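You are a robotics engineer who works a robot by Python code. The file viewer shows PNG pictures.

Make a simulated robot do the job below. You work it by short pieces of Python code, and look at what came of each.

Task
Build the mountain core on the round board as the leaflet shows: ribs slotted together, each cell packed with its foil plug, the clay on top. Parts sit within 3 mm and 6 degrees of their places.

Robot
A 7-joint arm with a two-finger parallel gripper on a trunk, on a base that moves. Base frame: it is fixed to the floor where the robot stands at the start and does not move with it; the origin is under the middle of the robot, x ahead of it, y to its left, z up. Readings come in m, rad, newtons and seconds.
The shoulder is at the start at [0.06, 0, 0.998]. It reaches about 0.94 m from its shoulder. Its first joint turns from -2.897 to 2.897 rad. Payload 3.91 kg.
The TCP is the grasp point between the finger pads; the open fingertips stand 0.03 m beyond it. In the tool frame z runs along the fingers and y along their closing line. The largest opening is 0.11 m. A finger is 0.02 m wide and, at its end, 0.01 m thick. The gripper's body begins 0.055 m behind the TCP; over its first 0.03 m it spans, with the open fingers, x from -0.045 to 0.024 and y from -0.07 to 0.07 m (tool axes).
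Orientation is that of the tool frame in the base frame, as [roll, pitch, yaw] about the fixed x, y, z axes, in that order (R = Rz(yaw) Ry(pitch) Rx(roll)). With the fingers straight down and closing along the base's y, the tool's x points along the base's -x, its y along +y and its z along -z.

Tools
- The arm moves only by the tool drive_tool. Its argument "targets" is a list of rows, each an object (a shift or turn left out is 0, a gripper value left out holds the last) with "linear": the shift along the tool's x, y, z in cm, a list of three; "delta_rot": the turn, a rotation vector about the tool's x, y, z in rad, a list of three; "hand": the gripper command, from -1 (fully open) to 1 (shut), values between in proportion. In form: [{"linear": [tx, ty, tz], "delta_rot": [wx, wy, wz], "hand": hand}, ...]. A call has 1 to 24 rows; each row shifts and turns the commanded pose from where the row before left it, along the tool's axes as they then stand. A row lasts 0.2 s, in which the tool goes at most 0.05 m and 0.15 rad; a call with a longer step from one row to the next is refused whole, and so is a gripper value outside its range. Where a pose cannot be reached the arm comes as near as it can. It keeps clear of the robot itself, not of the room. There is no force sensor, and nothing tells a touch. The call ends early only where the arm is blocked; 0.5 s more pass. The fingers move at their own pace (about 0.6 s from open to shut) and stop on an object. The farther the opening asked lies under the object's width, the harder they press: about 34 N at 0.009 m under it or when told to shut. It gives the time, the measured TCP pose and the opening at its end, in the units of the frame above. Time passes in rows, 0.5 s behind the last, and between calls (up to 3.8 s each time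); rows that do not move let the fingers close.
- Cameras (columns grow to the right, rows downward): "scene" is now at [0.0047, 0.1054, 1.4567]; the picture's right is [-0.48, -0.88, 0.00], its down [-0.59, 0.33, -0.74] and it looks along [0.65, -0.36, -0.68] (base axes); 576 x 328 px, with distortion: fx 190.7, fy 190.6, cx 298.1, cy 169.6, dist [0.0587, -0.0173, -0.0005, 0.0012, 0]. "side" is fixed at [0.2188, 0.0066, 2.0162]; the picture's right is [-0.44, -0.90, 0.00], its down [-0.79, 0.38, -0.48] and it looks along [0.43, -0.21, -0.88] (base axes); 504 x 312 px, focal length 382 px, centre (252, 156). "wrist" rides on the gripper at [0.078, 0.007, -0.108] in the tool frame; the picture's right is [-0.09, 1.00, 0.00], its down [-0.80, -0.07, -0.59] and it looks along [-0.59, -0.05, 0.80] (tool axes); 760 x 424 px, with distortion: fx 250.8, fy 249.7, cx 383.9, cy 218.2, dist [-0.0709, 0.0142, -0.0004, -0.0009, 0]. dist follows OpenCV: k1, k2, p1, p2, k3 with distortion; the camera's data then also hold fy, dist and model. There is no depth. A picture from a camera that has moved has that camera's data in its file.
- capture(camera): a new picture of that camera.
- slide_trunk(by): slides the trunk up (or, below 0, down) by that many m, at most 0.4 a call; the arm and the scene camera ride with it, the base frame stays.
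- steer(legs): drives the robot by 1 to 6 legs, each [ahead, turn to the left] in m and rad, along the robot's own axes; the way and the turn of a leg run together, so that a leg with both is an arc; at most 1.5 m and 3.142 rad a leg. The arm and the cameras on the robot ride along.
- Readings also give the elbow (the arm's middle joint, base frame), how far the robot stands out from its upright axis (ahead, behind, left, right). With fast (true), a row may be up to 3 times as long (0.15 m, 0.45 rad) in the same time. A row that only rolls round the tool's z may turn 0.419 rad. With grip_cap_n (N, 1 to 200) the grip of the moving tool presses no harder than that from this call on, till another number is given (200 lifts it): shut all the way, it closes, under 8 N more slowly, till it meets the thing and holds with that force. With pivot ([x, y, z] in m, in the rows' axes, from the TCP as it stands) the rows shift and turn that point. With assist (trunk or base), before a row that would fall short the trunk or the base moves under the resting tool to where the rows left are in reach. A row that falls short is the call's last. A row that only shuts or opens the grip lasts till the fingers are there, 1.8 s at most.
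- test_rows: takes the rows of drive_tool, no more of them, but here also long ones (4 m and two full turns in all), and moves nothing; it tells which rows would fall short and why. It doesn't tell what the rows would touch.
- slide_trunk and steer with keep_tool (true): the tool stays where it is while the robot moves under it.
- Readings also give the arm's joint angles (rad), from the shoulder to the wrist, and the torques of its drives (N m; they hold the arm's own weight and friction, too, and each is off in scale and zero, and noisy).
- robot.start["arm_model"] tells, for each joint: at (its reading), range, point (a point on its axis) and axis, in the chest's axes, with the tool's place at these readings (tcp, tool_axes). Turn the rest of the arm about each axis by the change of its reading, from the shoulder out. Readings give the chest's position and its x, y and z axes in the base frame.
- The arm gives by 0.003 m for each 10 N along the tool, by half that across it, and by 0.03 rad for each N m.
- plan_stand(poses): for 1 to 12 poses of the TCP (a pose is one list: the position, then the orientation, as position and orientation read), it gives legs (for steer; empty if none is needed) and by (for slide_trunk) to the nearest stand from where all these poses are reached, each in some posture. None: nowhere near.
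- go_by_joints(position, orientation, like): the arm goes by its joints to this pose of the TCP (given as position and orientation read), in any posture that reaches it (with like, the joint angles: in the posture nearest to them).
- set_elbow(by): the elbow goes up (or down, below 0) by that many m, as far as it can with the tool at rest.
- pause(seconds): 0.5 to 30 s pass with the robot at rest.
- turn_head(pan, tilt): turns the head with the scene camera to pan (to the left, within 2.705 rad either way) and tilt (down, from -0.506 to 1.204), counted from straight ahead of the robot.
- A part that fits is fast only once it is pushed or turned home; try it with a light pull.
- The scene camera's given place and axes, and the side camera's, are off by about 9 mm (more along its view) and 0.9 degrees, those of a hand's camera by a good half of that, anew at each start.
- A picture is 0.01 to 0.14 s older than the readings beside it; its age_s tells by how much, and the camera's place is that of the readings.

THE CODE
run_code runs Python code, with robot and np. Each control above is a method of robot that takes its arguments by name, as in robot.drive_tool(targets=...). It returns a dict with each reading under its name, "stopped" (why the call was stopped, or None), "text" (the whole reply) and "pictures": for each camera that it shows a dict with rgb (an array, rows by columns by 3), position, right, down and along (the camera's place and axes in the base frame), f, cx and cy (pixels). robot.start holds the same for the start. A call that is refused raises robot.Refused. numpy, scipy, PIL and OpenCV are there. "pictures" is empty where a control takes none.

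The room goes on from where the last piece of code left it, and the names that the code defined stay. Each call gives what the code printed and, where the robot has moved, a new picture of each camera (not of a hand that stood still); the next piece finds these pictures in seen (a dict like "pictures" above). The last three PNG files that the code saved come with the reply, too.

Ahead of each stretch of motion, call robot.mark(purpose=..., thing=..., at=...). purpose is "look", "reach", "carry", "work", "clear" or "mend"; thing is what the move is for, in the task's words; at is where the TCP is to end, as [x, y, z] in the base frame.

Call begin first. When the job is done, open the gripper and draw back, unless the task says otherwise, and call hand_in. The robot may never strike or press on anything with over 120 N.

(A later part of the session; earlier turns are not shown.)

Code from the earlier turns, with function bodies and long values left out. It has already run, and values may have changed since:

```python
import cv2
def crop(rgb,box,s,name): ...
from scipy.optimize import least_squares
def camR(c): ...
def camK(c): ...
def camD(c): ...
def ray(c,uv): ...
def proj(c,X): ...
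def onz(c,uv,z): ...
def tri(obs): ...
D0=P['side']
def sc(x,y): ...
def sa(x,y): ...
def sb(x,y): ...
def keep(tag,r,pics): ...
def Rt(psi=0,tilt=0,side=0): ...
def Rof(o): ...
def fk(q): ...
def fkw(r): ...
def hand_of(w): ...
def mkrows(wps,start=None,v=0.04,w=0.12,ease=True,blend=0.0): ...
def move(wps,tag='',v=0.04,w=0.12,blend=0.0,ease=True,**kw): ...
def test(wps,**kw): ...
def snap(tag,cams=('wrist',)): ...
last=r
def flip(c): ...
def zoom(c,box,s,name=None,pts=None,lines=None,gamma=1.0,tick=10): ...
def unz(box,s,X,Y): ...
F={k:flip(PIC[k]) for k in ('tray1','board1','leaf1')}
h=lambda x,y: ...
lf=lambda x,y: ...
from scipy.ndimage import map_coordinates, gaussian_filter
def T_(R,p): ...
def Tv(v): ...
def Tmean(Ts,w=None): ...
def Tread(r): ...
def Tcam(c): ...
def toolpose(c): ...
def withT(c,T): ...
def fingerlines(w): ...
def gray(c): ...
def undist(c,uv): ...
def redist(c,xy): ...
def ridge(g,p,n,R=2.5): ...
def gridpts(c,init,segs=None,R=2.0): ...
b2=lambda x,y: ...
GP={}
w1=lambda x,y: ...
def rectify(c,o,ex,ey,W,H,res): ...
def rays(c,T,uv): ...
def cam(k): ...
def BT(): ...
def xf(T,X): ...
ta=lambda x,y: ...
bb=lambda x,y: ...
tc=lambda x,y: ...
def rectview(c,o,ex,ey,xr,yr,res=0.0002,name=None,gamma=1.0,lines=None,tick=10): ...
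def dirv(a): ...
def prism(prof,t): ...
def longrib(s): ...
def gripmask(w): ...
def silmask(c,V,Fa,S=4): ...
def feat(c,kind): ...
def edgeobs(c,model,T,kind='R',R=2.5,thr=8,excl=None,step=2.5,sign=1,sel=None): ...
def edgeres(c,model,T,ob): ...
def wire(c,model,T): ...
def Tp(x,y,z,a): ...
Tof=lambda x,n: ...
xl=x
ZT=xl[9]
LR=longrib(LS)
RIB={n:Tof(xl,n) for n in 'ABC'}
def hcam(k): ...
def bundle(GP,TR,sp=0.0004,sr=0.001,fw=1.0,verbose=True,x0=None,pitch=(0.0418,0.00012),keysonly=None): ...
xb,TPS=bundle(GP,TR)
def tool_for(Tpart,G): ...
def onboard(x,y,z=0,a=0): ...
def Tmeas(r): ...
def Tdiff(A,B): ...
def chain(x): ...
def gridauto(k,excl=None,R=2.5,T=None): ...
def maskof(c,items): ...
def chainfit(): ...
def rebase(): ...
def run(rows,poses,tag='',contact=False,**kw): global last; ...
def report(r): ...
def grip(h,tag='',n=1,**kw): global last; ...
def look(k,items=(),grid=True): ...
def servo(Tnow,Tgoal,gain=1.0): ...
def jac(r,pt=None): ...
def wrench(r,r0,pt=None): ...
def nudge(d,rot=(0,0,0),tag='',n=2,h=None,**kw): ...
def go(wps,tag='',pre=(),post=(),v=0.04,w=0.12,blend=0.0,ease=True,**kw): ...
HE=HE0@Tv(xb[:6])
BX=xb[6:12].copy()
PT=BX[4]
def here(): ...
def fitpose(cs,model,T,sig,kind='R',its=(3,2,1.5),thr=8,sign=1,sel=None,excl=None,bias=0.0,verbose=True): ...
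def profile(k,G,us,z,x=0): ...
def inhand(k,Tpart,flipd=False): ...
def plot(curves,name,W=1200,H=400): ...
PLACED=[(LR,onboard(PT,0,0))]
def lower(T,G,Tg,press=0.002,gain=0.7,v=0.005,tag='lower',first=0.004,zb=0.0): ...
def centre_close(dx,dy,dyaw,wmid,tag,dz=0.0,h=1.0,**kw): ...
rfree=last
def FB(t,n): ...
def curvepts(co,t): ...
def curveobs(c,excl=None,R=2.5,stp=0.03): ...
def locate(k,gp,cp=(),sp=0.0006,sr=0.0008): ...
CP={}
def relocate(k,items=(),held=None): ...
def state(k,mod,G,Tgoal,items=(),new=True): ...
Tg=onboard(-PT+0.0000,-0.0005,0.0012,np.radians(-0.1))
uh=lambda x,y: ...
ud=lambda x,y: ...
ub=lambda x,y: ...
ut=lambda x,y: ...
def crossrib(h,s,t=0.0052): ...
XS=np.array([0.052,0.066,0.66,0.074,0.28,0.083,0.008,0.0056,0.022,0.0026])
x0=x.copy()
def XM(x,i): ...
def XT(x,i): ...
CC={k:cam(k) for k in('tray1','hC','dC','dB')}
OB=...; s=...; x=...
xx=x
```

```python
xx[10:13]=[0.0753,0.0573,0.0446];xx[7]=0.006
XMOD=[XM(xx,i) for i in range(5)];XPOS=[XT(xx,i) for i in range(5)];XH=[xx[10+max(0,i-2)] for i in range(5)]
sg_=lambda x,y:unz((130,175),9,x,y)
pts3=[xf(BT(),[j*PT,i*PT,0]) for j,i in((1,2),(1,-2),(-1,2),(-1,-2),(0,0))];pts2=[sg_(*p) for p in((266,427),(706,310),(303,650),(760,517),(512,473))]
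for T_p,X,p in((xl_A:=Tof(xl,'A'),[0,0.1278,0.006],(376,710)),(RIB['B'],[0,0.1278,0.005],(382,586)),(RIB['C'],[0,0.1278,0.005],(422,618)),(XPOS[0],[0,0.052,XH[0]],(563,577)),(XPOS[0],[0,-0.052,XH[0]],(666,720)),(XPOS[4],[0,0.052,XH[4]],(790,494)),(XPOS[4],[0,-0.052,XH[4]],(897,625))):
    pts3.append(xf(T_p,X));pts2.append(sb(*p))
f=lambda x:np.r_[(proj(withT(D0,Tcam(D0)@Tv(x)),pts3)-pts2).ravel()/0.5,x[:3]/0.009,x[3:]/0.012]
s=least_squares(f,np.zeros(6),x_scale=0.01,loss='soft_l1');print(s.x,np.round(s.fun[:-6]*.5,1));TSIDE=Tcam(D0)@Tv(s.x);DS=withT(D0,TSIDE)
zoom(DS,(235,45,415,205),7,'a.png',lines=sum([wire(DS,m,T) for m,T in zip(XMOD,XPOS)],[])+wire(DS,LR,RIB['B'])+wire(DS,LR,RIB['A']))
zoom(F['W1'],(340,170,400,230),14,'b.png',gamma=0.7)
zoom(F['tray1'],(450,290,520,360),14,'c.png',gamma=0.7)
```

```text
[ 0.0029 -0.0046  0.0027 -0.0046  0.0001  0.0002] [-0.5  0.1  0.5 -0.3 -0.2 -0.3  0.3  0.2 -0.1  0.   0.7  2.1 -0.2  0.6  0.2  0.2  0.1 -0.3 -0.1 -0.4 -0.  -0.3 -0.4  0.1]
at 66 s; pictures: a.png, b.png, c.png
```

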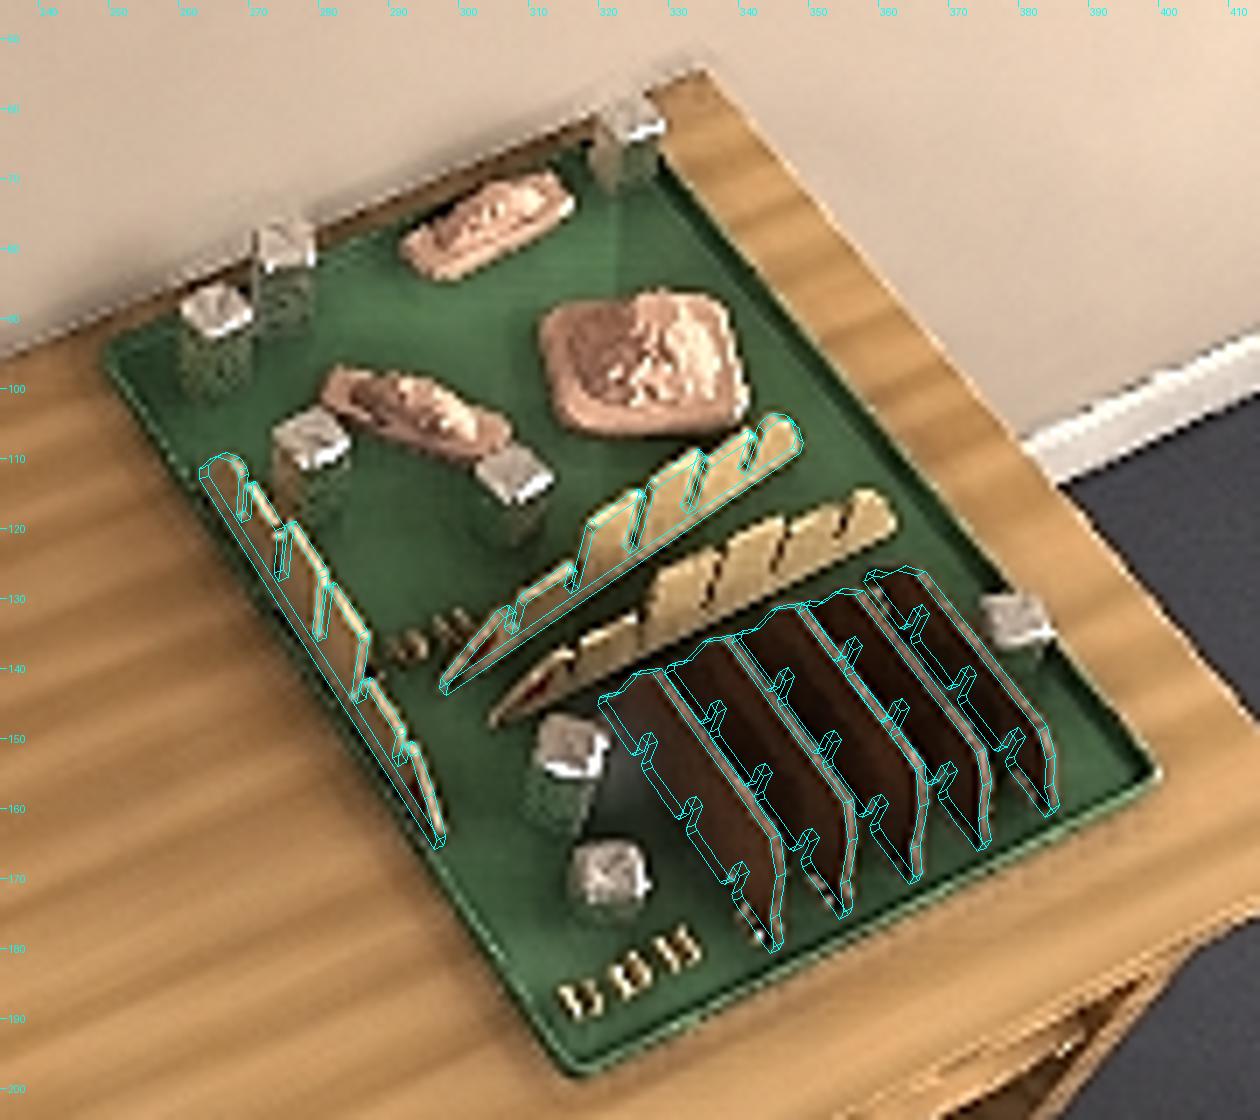

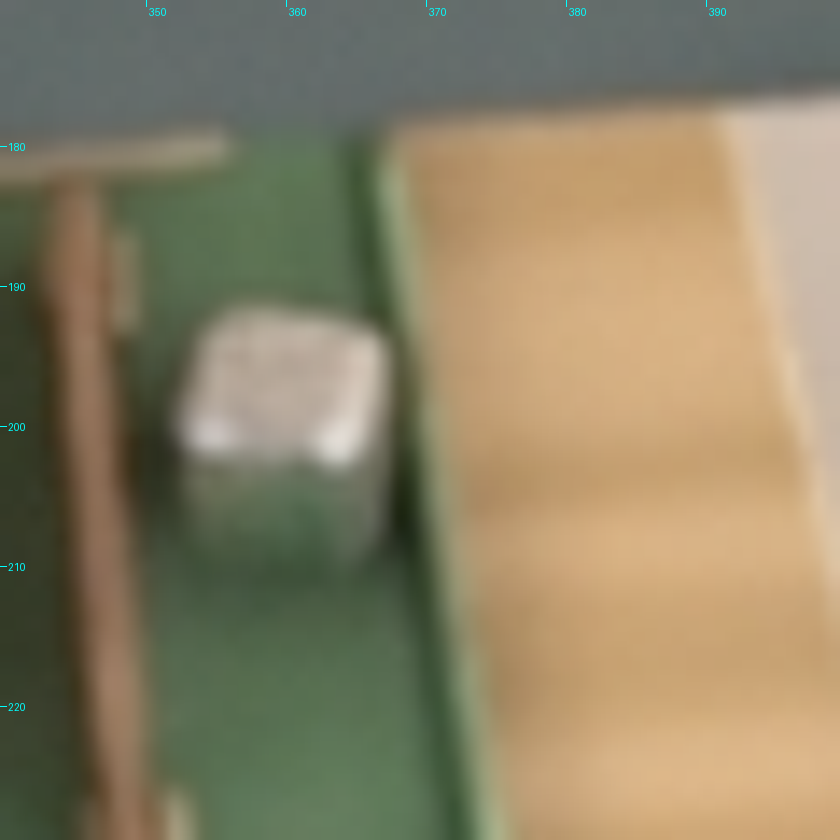

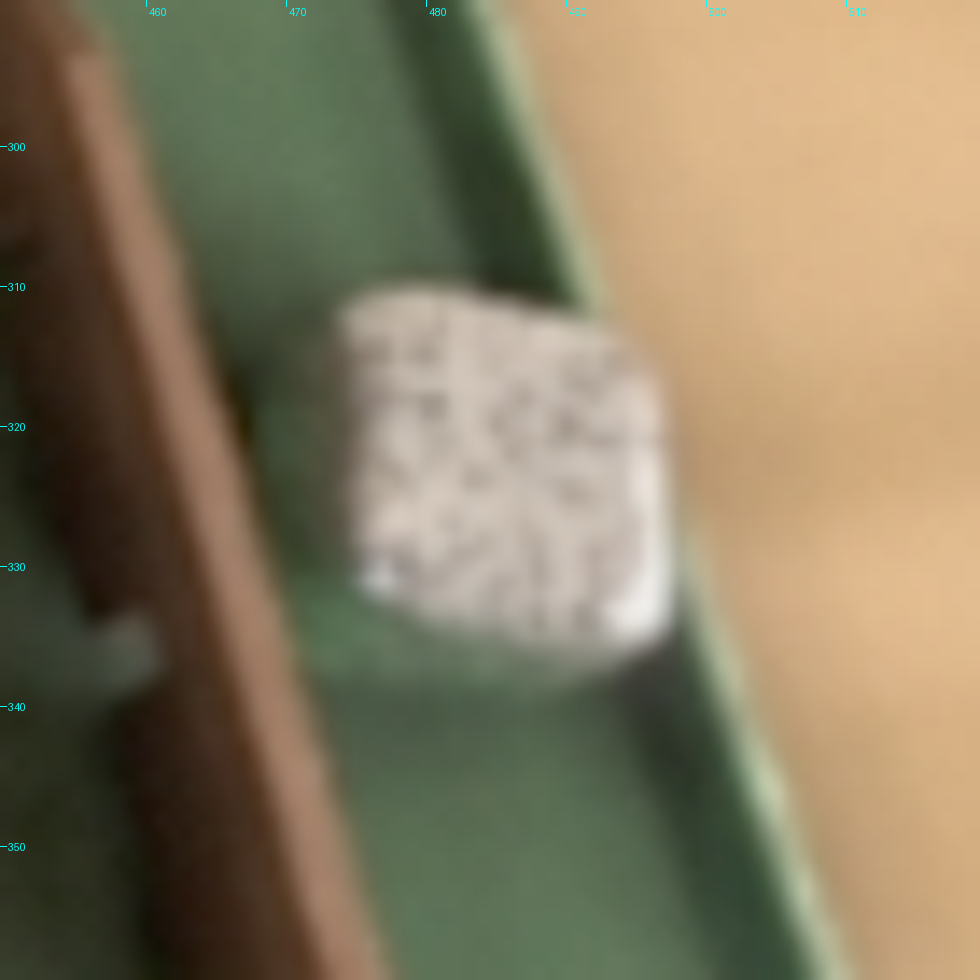

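```python
s7=lambda x,y:(DS,unz((235,45),7,x,y));t1=lambda u,v:(cam('tray1'),(u,v));b1=lambda x,y:(cam('board1'),bb(x,y))
PLG={}
for n,o in [('p8',[s7(1017,617),t1(486,323),(cam('W1'),(360,196.5))]),('p7',[s7(611,866),t1(*tc(276,500))]),('p6',[s7(570,742),t1(*tc(284,240))]),('p5',[s7(514,473),t1(345,218.5),b1(815,477),(cam('hC'),(475,215.5))]),
  ('p4',[s7(311,432),t1(294,192),b1(405,278)]),('p1',[s7(215,307),b1(205,100)]),('p2',[s7(285,240),b1(325,72)]),('p3',[s7(629,115),b1(940,145)])]:
    PLG[n],e=tri(o);print(n,PLG[n],'h',round(PLG[n][2]-ZT,4),e)
```

```text
p8 [ 0.6805 -0.7358  0.8402] h 0.0342 [0.33, 1.13, 0.45]
p7 [ 0.647  -0.4716  0.8425] h 0.0365 [0.35, 0.92]
p6 [ 0.7044 -0.4769  0.8708] h 0.0648 [0.25, 0.59]
p5 [ 0.8666 -0.5417  0.8521] h 0.0461 [0.28, 0.64, 0.58, 0.53]
p4 [ 0.9259 -0.451   0.8673] h 0.0613 [0.5, 0.75, 0.59]
p1 [ 1.0219 -0.4432  0.8677] h 0.0617 [0.42, 0.81]
p2 [ 1.0463 -0.4984  0.868 ] h 0.062 [0.42, 0.79]
p3 [ 1.0497 -0.7243  0.8533] h 0.0472 [0.94, 1.99]
at 66 s; pictures: none, as the robot has not moved
```

```python
def Gx(i,u=-0.0208):  # nominal pose of cross rib i in the hand
    return T_(np.array([[0,-1,0],[-1,0,0],[0,0,-1.]]),[u,0,XH[i]])
def fetch_cross(i,name,prev,wopen=0.020,zup=0.955):
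    p0=here()
    robot.mark(purpose='clear',thing=prev,at=[float(p0[0]),float(p0[1]),zup])
    nudge([0,0,1],tag='open',n=2,h=hand_of(wopen),contact=True)
    p0=here();pg,Rg=tool_for(XPOS[i],Gx(i))
    robot.mark(purpose='reach',thing=name,at=[float(a) for a in pg])
    go([([p0[0],p0[1],zup],None,None),([pg[0],pg[1],zup],Rg,None),(pg+[0,0,0.02],Rg,None),(pg,Rg,None)],'to'+name,v=[0.035,0.048,0.035,0.018],w=0.14,blend=0.5)
    k='dX%d'%i;F[k]=flip(snap(k))
    G=fitpose([hcam(k)],XMOD[i],np.linalg.inv(toolpose(F[k]))@XPOS[i],[.002,.002,0,0,.005,.01],kind='RG',thr=3);print(G)
    zoom(F[k],(280,165,500,424),5,'a.png',lines=wire(hcam(k),XMOD[i],G),gamma=0.7);return G
print(tool_for(XPOS[4],Gx(4)))
G=fetch_cross(4,'low cross rib','third long rib',wopen=0.021)
```

```text
(array([ 0.6481, -0.7013,  0.8506]), array([[-0.9996, -0.0277, -0.    ],
       [-0.0277,  0.9996,  0.0006],
       [ 0.    ,  0.0006, -1.    ]]))
t 67.3 pos [0.6247 0.0318 0.8894] meas-cmd [ 0.33  0.52 -0.31  0.04 -0.08 -0.17] w 0.0217 stop None
   q [-0.653, 0.929, 0.492, 1.482, -0.527, 0.866, -0.091] tau [0.41, -17.59, 2.71, -4.51, 0.02, 0.11, 0.03]
tolow cross rib rows 22
t 72.1 pos [ 0.6483 -0.7029  0.8515] meas-cmd [ 0.38 -1.49  0.47  0.11 -0.14  0.11] w 0.0217 stop None
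   q [0.675, 0.712, 0.112, 2.021, -0.173, 0.417, -0.483] tau [0.49, -14.56, 0.65, -3.07, -0.03, -0.03, 0.02]
fit n [188] med 0.22 d mm [0.78 1.03 0.  ] deg [ 0.   -0.71 -0.2 ] sd [0.07 0.17 0.  ] [0.   0.08 0.06]
[[ 0.0053 -1.     -0.002  -0.0213]
 [-0.9999 -0.0053  0.0139  0.0006]
 [-0.0139  0.0019 -0.9999  0.0455]
 [ 0.      0.      0.      1.    ]]
at 72 s; pictures: scene, wrist, side, a.png
```

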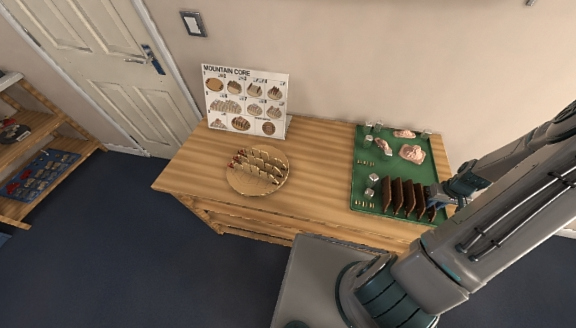

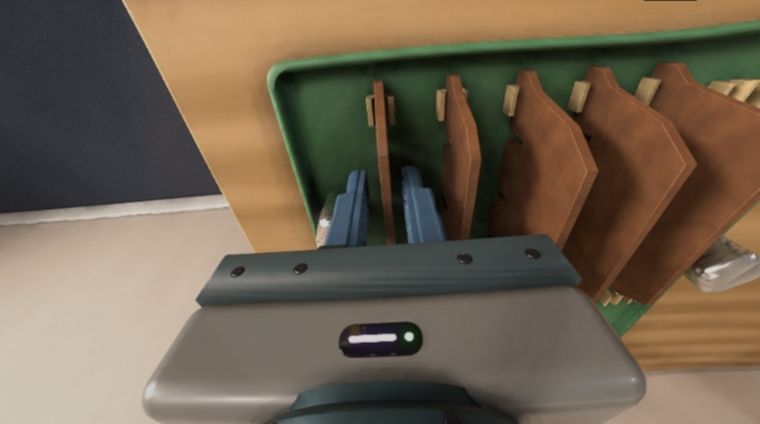

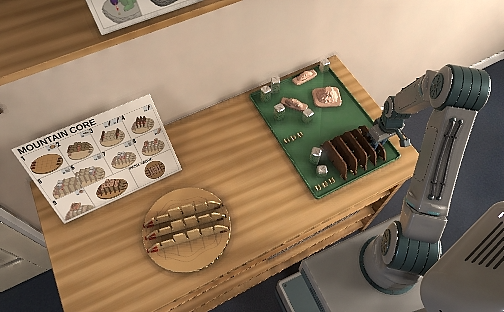

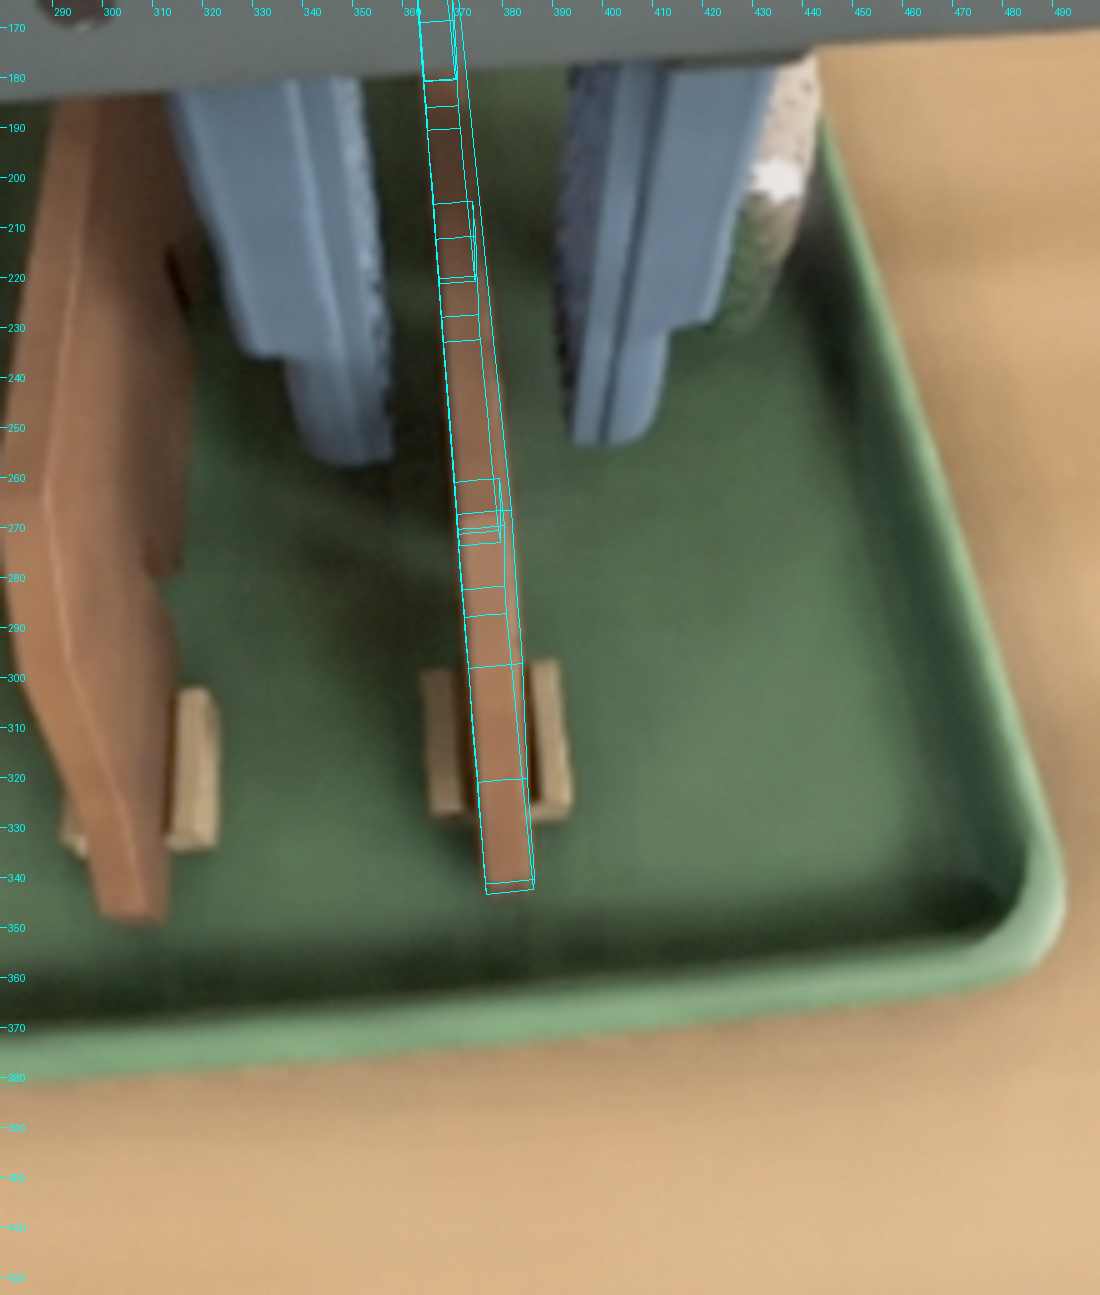

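```python
grip(1.0,'closeX4');F['gX4']=flip(snap('gX4'))
ks=['tray1','hC','dC','dB','dX4'];TP0={k:(TPS[k] if k in TPS else toolpose(F[k])) for k in ks}
x=np.r_[xx,np.zeros(6*len(ks))];x[13]=0.0052;x0=x.copy()
def CAMx(x,k): j=34+6*ks.index(k);return withT(F[k],TP0[k]@Tv(x[j:j+6])@HE)
for it in range(3):
    OB={}
    for k in ks:
        c=CAMx(x,k);ms=[maskof(c,[(XM(x,i),XT(x,i))]) for i in range(5)]
        for i in range(5):
            ex=np.zeros_like(ms[0])
            for j in range(5):
                if j!=i: ex|=ms[j]
            OB[i,k]=edgeobs(c,XM(x,i),XT(x,i),kind='RG',R=2.5 if it<2 else 1.6,thr=3,step=1.5,excl=cv2.dilate(ex,np.ones((5,5),np.uint8)),sel=lambda X:not(0.055<abs(X[1])<0.076 and X[2]<0.012))
    sg=np.r_[[.002,.002,.1,.002,.1,.002,.002,.0003,.002,.0005,.0007,.0007,.0007,.0003],[.003,.003,.02,.01]*5,([.0005]*3+[.001]*3)*len(ks)]
    def f(x):
        cs={k:CAMx(x,k) for k in ks};ms=[XM(x,i) for i in range(5)];Ts=[XT(x,i) for i in range(5)]
        return np.concatenate([edgeres(cs[k],ms[i],Ts[i],ob)/0.8 for (i,k),ob in OB.items()]+[(x-x0)/sg*1.5])
    s=least_squares(f,x,x_scale=sg,loss='soft_l1',max_nfev=25);x=s.x
print(x[:14],'\n',x[14:34].reshape(5,4),'\n',x[34:].reshape(-1,6)*1e3,np.median(abs(s.fun)))
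xx2=x
c=CAMx(x,'dX4');zoom(c,(0,160,400,400),4,'a.png',gamma=0.6,lines=sum([wire(c,XM(x,i),XT(x,i)) for i in range(5)],[]))
c=CAMx(x,'dC');zoom(c,(60,200,380,400),5,'b.png',gamma=0.6,lines=sum([wire(c,XM(x,i),XT(x,i)) for i in range(1,5)],[]))
```

```text
t 72.7 pos [ 0.6484 -0.7028  0.8515] meas-cmd [ 0.19 -1.74  0.51  0.11 -0.14  0.06] w 0.0042 stop None
   q [0.677, 0.712, 0.112, 2.021, -0.173, 0.417, -0.483] tau [0.82, -14.5, 0.42, -3.28, 0.05, 0.03, -0.01]
[0.0522 0.0639 0.7113 0.0719 0.1749 0.0798 0.0102 0.0063 0.0218 0.0023 0.075  0.0573 0.0445 0.0052] 
 [[ 0.6648 -0.5328  0.0246 -0.0008]
 [ 0.6659 -0.5745  0.0277  0.0013]
 [ 0.6671 -0.6166  0.0265  0.0001]
 [ 0.668  -0.6584  0.0274  0.0031]
 [ 0.6693 -0.7008  0.0265 -0.0057]] 
 [[-0.2281  0.0573  1.3978 -1.102  -0.2583 -0.0927]
 [ 0.2385  0.1482  0.1366  0.0859 -0.0977  0.2592]
 [-0.1649  0.369  -0.5722 -0.1488  0.34    0.9255]
 [ 0.306  -0.2671  0.1726  0.2021  0.8714 -0.6945]
 [ 0.0576  0.2754 -0.2183 -1.3398 -0.2734 -0.4979]] 0.24409027695734625
at 73 s; pictures: scene, wrist, side, a.png, b.png
```

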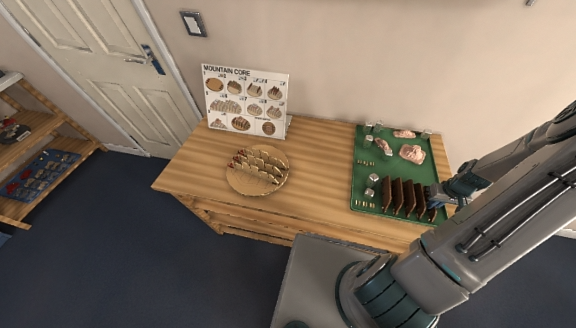

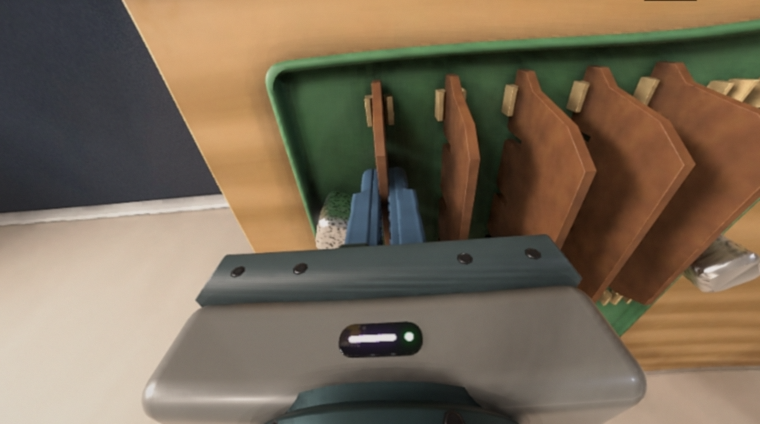

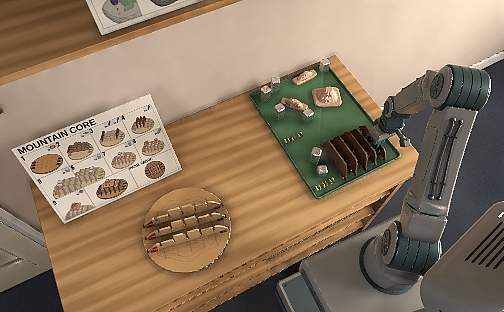

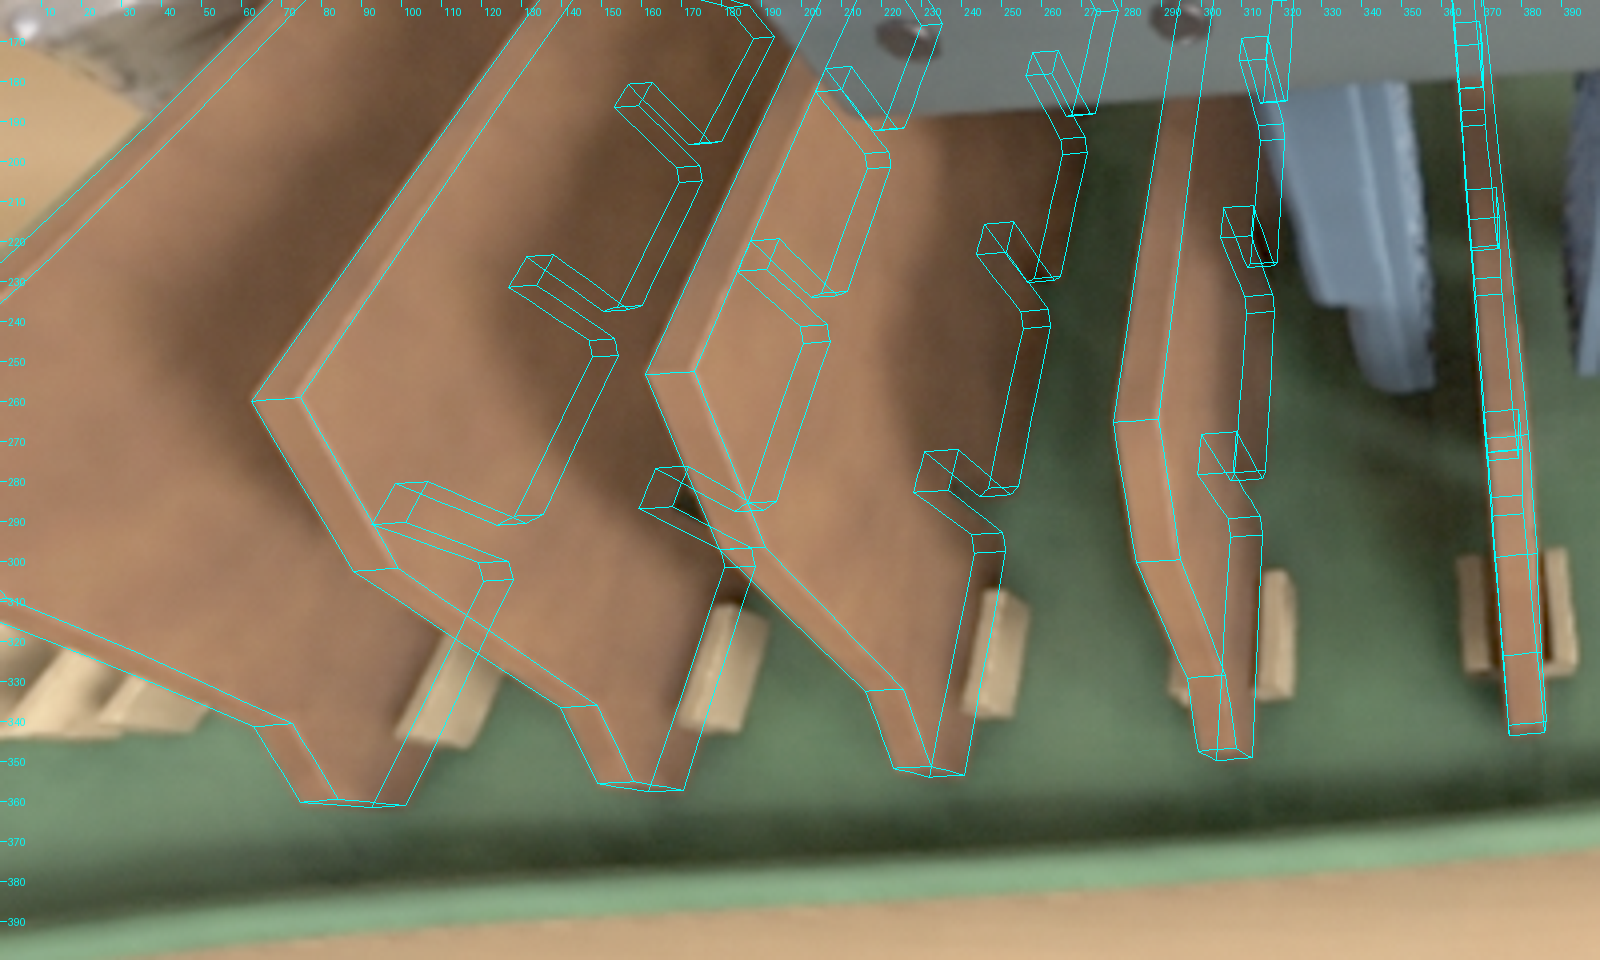

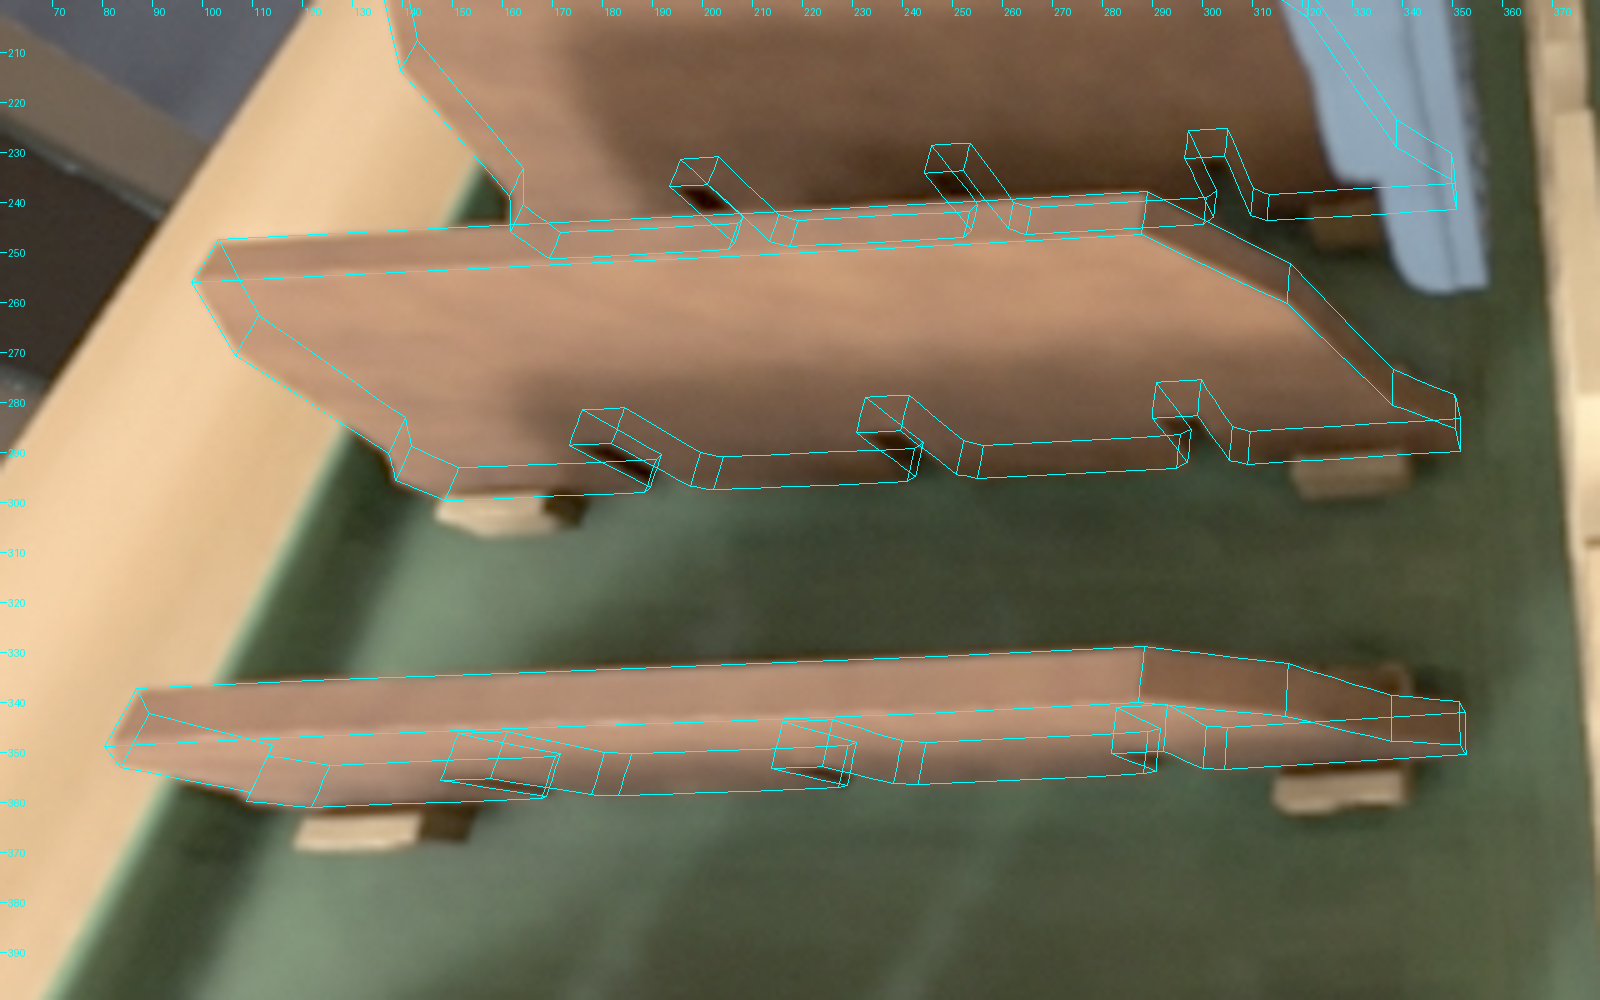

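```python
XMOD=[XM(xx2,i) for i in range(5)];XPOS=[XT(xx2,i) for i in range(5)];XH=[xx2[10+max(0,i-2)] for i in range(5)]
for j,k in enumerate(ks): TPS[k]=TP0[k]@Tv(xx2[34+6*j:40+6*j])
def tip(k,G,sign=1):
    us=np.arange(-0.085,-0.075,0.00005);c=hcam(k);g=gaussian_filter(feat(c,'RG'),0.5)
    pr=np.mean([map_coordinates(g,proj(c,xf(G,[[xo,u,0.0] for u in us]))[:,::-1].T,order=1) for xo in(-.001,0,.001)],0)
    gr=(pr[14:]-pr[:-14])*sign;k_=np.argmax(gr);w=np.clip(gr-0.6*gr[k_],0,None);return (w@us[7:-7])/w.sum(),gr[k_]
Gd=np.linalg.inv(TPS['dX4'])@XPOS[4];TIP0=tip('dX4',Gd)[0];print('tip ref',TIP0)
def cross_inhand(i):
    k='gX%d'%i;G=inhand(k,XPOS[i]);t,s=tip(k,G);print('tip shift mm',round((t-TIP0)*1e3,2),s);G=G@Tp(0,t-TIP0,0,0)
    fitpose([hcam(k)],XMOD[i],G,[.002,0,0,0,.005,.01],kind='RG',thr=3);print(G[:3,3],'pitch deg',np.degrees(G[2,1]));return G
def carry_cross(i,slot,G,name,zent):
    global Tg,rfree
    Tg=onboard(-0.0001,slot*PT,0.001,-np.pi/2);pg,Rg=tool_for(Tg,G);p0=here();zc=BX[2]+0.075+0.018+XH[i]
    robot.mark(purpose='carry',thing=name,at=[float(a) for a in pg])
    go([([p0[0],p0[1],zc],None,None),([pg[0],pg[1],zc],Rg,None),(pg+[0,0,zent+0.004],Rg,None)],'carry',v=[0.035,0.048,0.018],blend=0.5)
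    k='pX%d_1'%i;T=state(k,XMOD[i],G,Tg,PLACED);rfree=last
    zoom(hcam(k),(150,165,610,424),3,'a.png',lines=wire(hcam(k),XMOD[i],G)+sum([wire(cam(k),*p) for p in PLACED],[]),pts=[p for *_,p in GP[k]+CP[k]]);return T
G=cross_inhand(4)
T=carry_cross(4,2,G,'low cross rib',0.0445)
```

```text
tip ref -0.07953378938570359
tip shift mm -0.06 16.085855027459793
fit n [97] med 0.17 d mm [1.67 0.   0.  ] deg [ 0.   -0.91 -1.12] sd [0.18 0.   0.  ] [0.   0.11 0.16]
[-0.0207  0.      0.0456] pitch deg 0.12467957801503514
carry rows 24
t 78.3 pos [0.6582 0.1078 0.9107] meas-cmd [-1.09 -0.99  0.   -0.12  0.01  0.19] w 0.0043 stop None
   q [-0.911, 1.058, 0.168, 1.028, -0.169, 1.068, 1.22] tau [0.18, -19.8, 1.06, -5.77, 0.06, 0.14, 0.0]
locate n 33 127 med px 0.17 shift [ 0.29 -0.31 -0.61  0.01 -0.01  0.02]
part - goal (mm, deg; board axes) [-0.21 -0.97 48.09 -0.09 -0.    0.2 ]
at 78 s; pictures: scene, wrist, side, a.png
```

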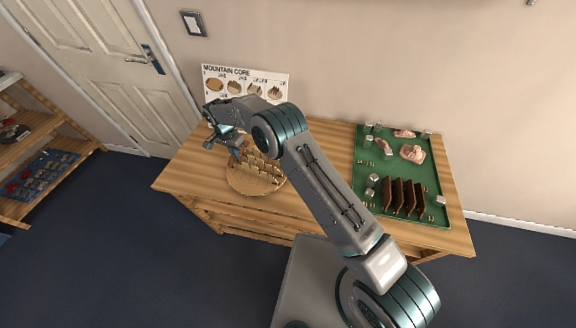

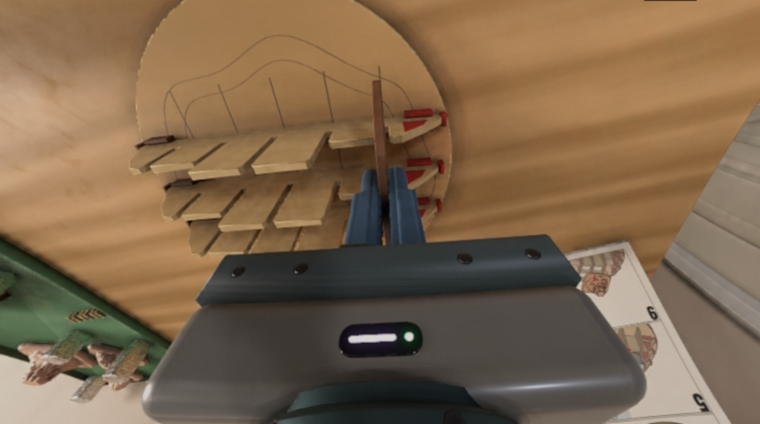

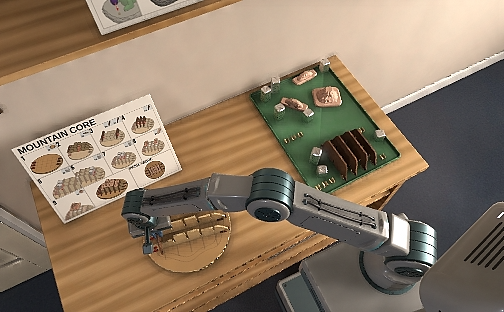

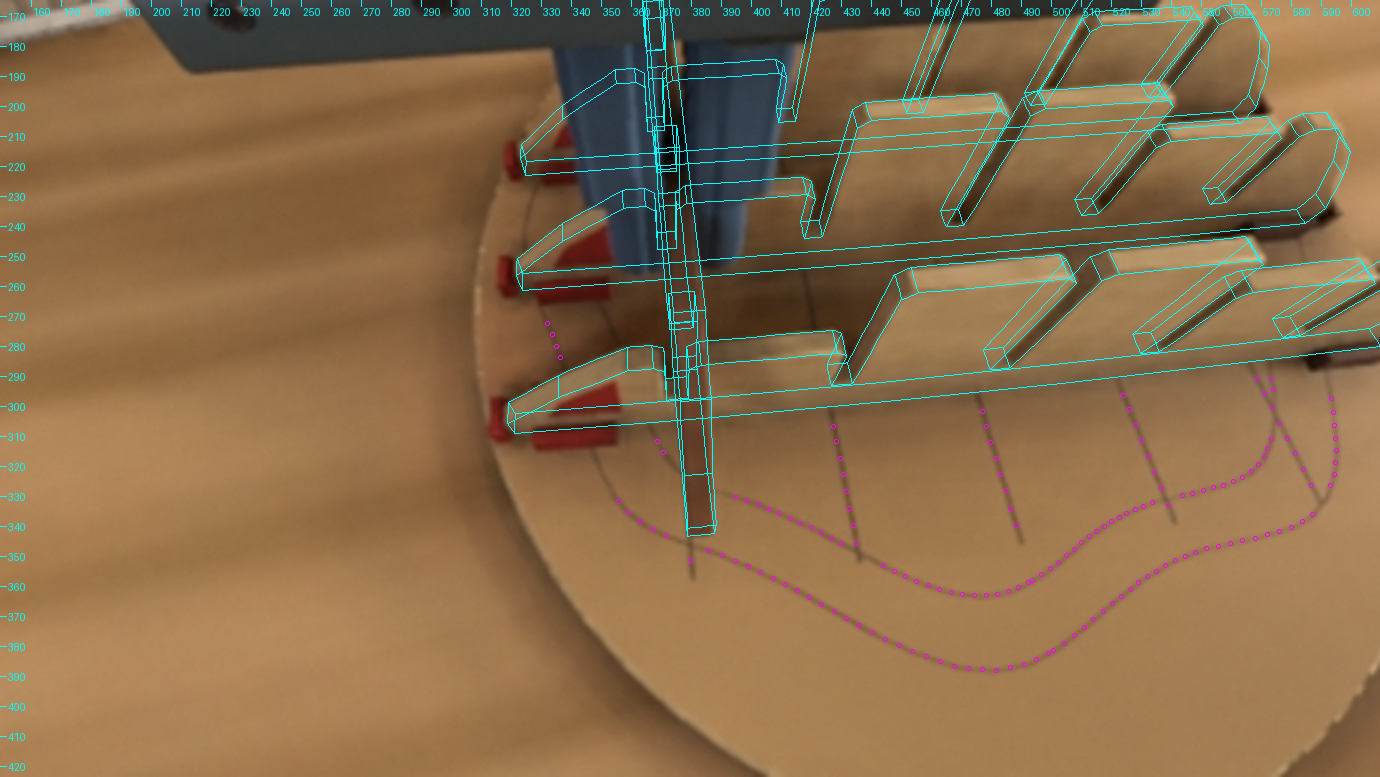

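```python
k='pX4_1';print(tip(k,G,sign=-1))
G2=fitpose([hcam(k)],XMOD[4],G,[.002,0,0,0,0,.01],kind='-G',thr=3,sel=lambda X:X[1]<-0.066 and X[2]>0.005,its=(2,1.5))
zoom(F[k],(335,225,425,365),9,'a.png',lines=wire(hcam(k),XMOD[4],G)+sum([wire(cam(k),*p) for p in PLACED],[]),gamma=0.8)
zoom(F[k],(335,225,425,365),9,'b.png',gamma=0.8)
zoom(F[k],(410,160,640,310),7,'c.png',lines=sum([wire(cam(k),*p) for p in PLACED],[]),gamma=0.8)
```

```text
(np.float64(-0.07992708086987049), np.float64(7.009257905958336))
fit n [18] med 0.23 d mm [-0.73  0.    0.  ] deg [0.   0.   0.21] sd [0.69 0.   0.  ] [0.   0.   0.53]
at 78 s; pictures: a.png, b.png, c.png
```

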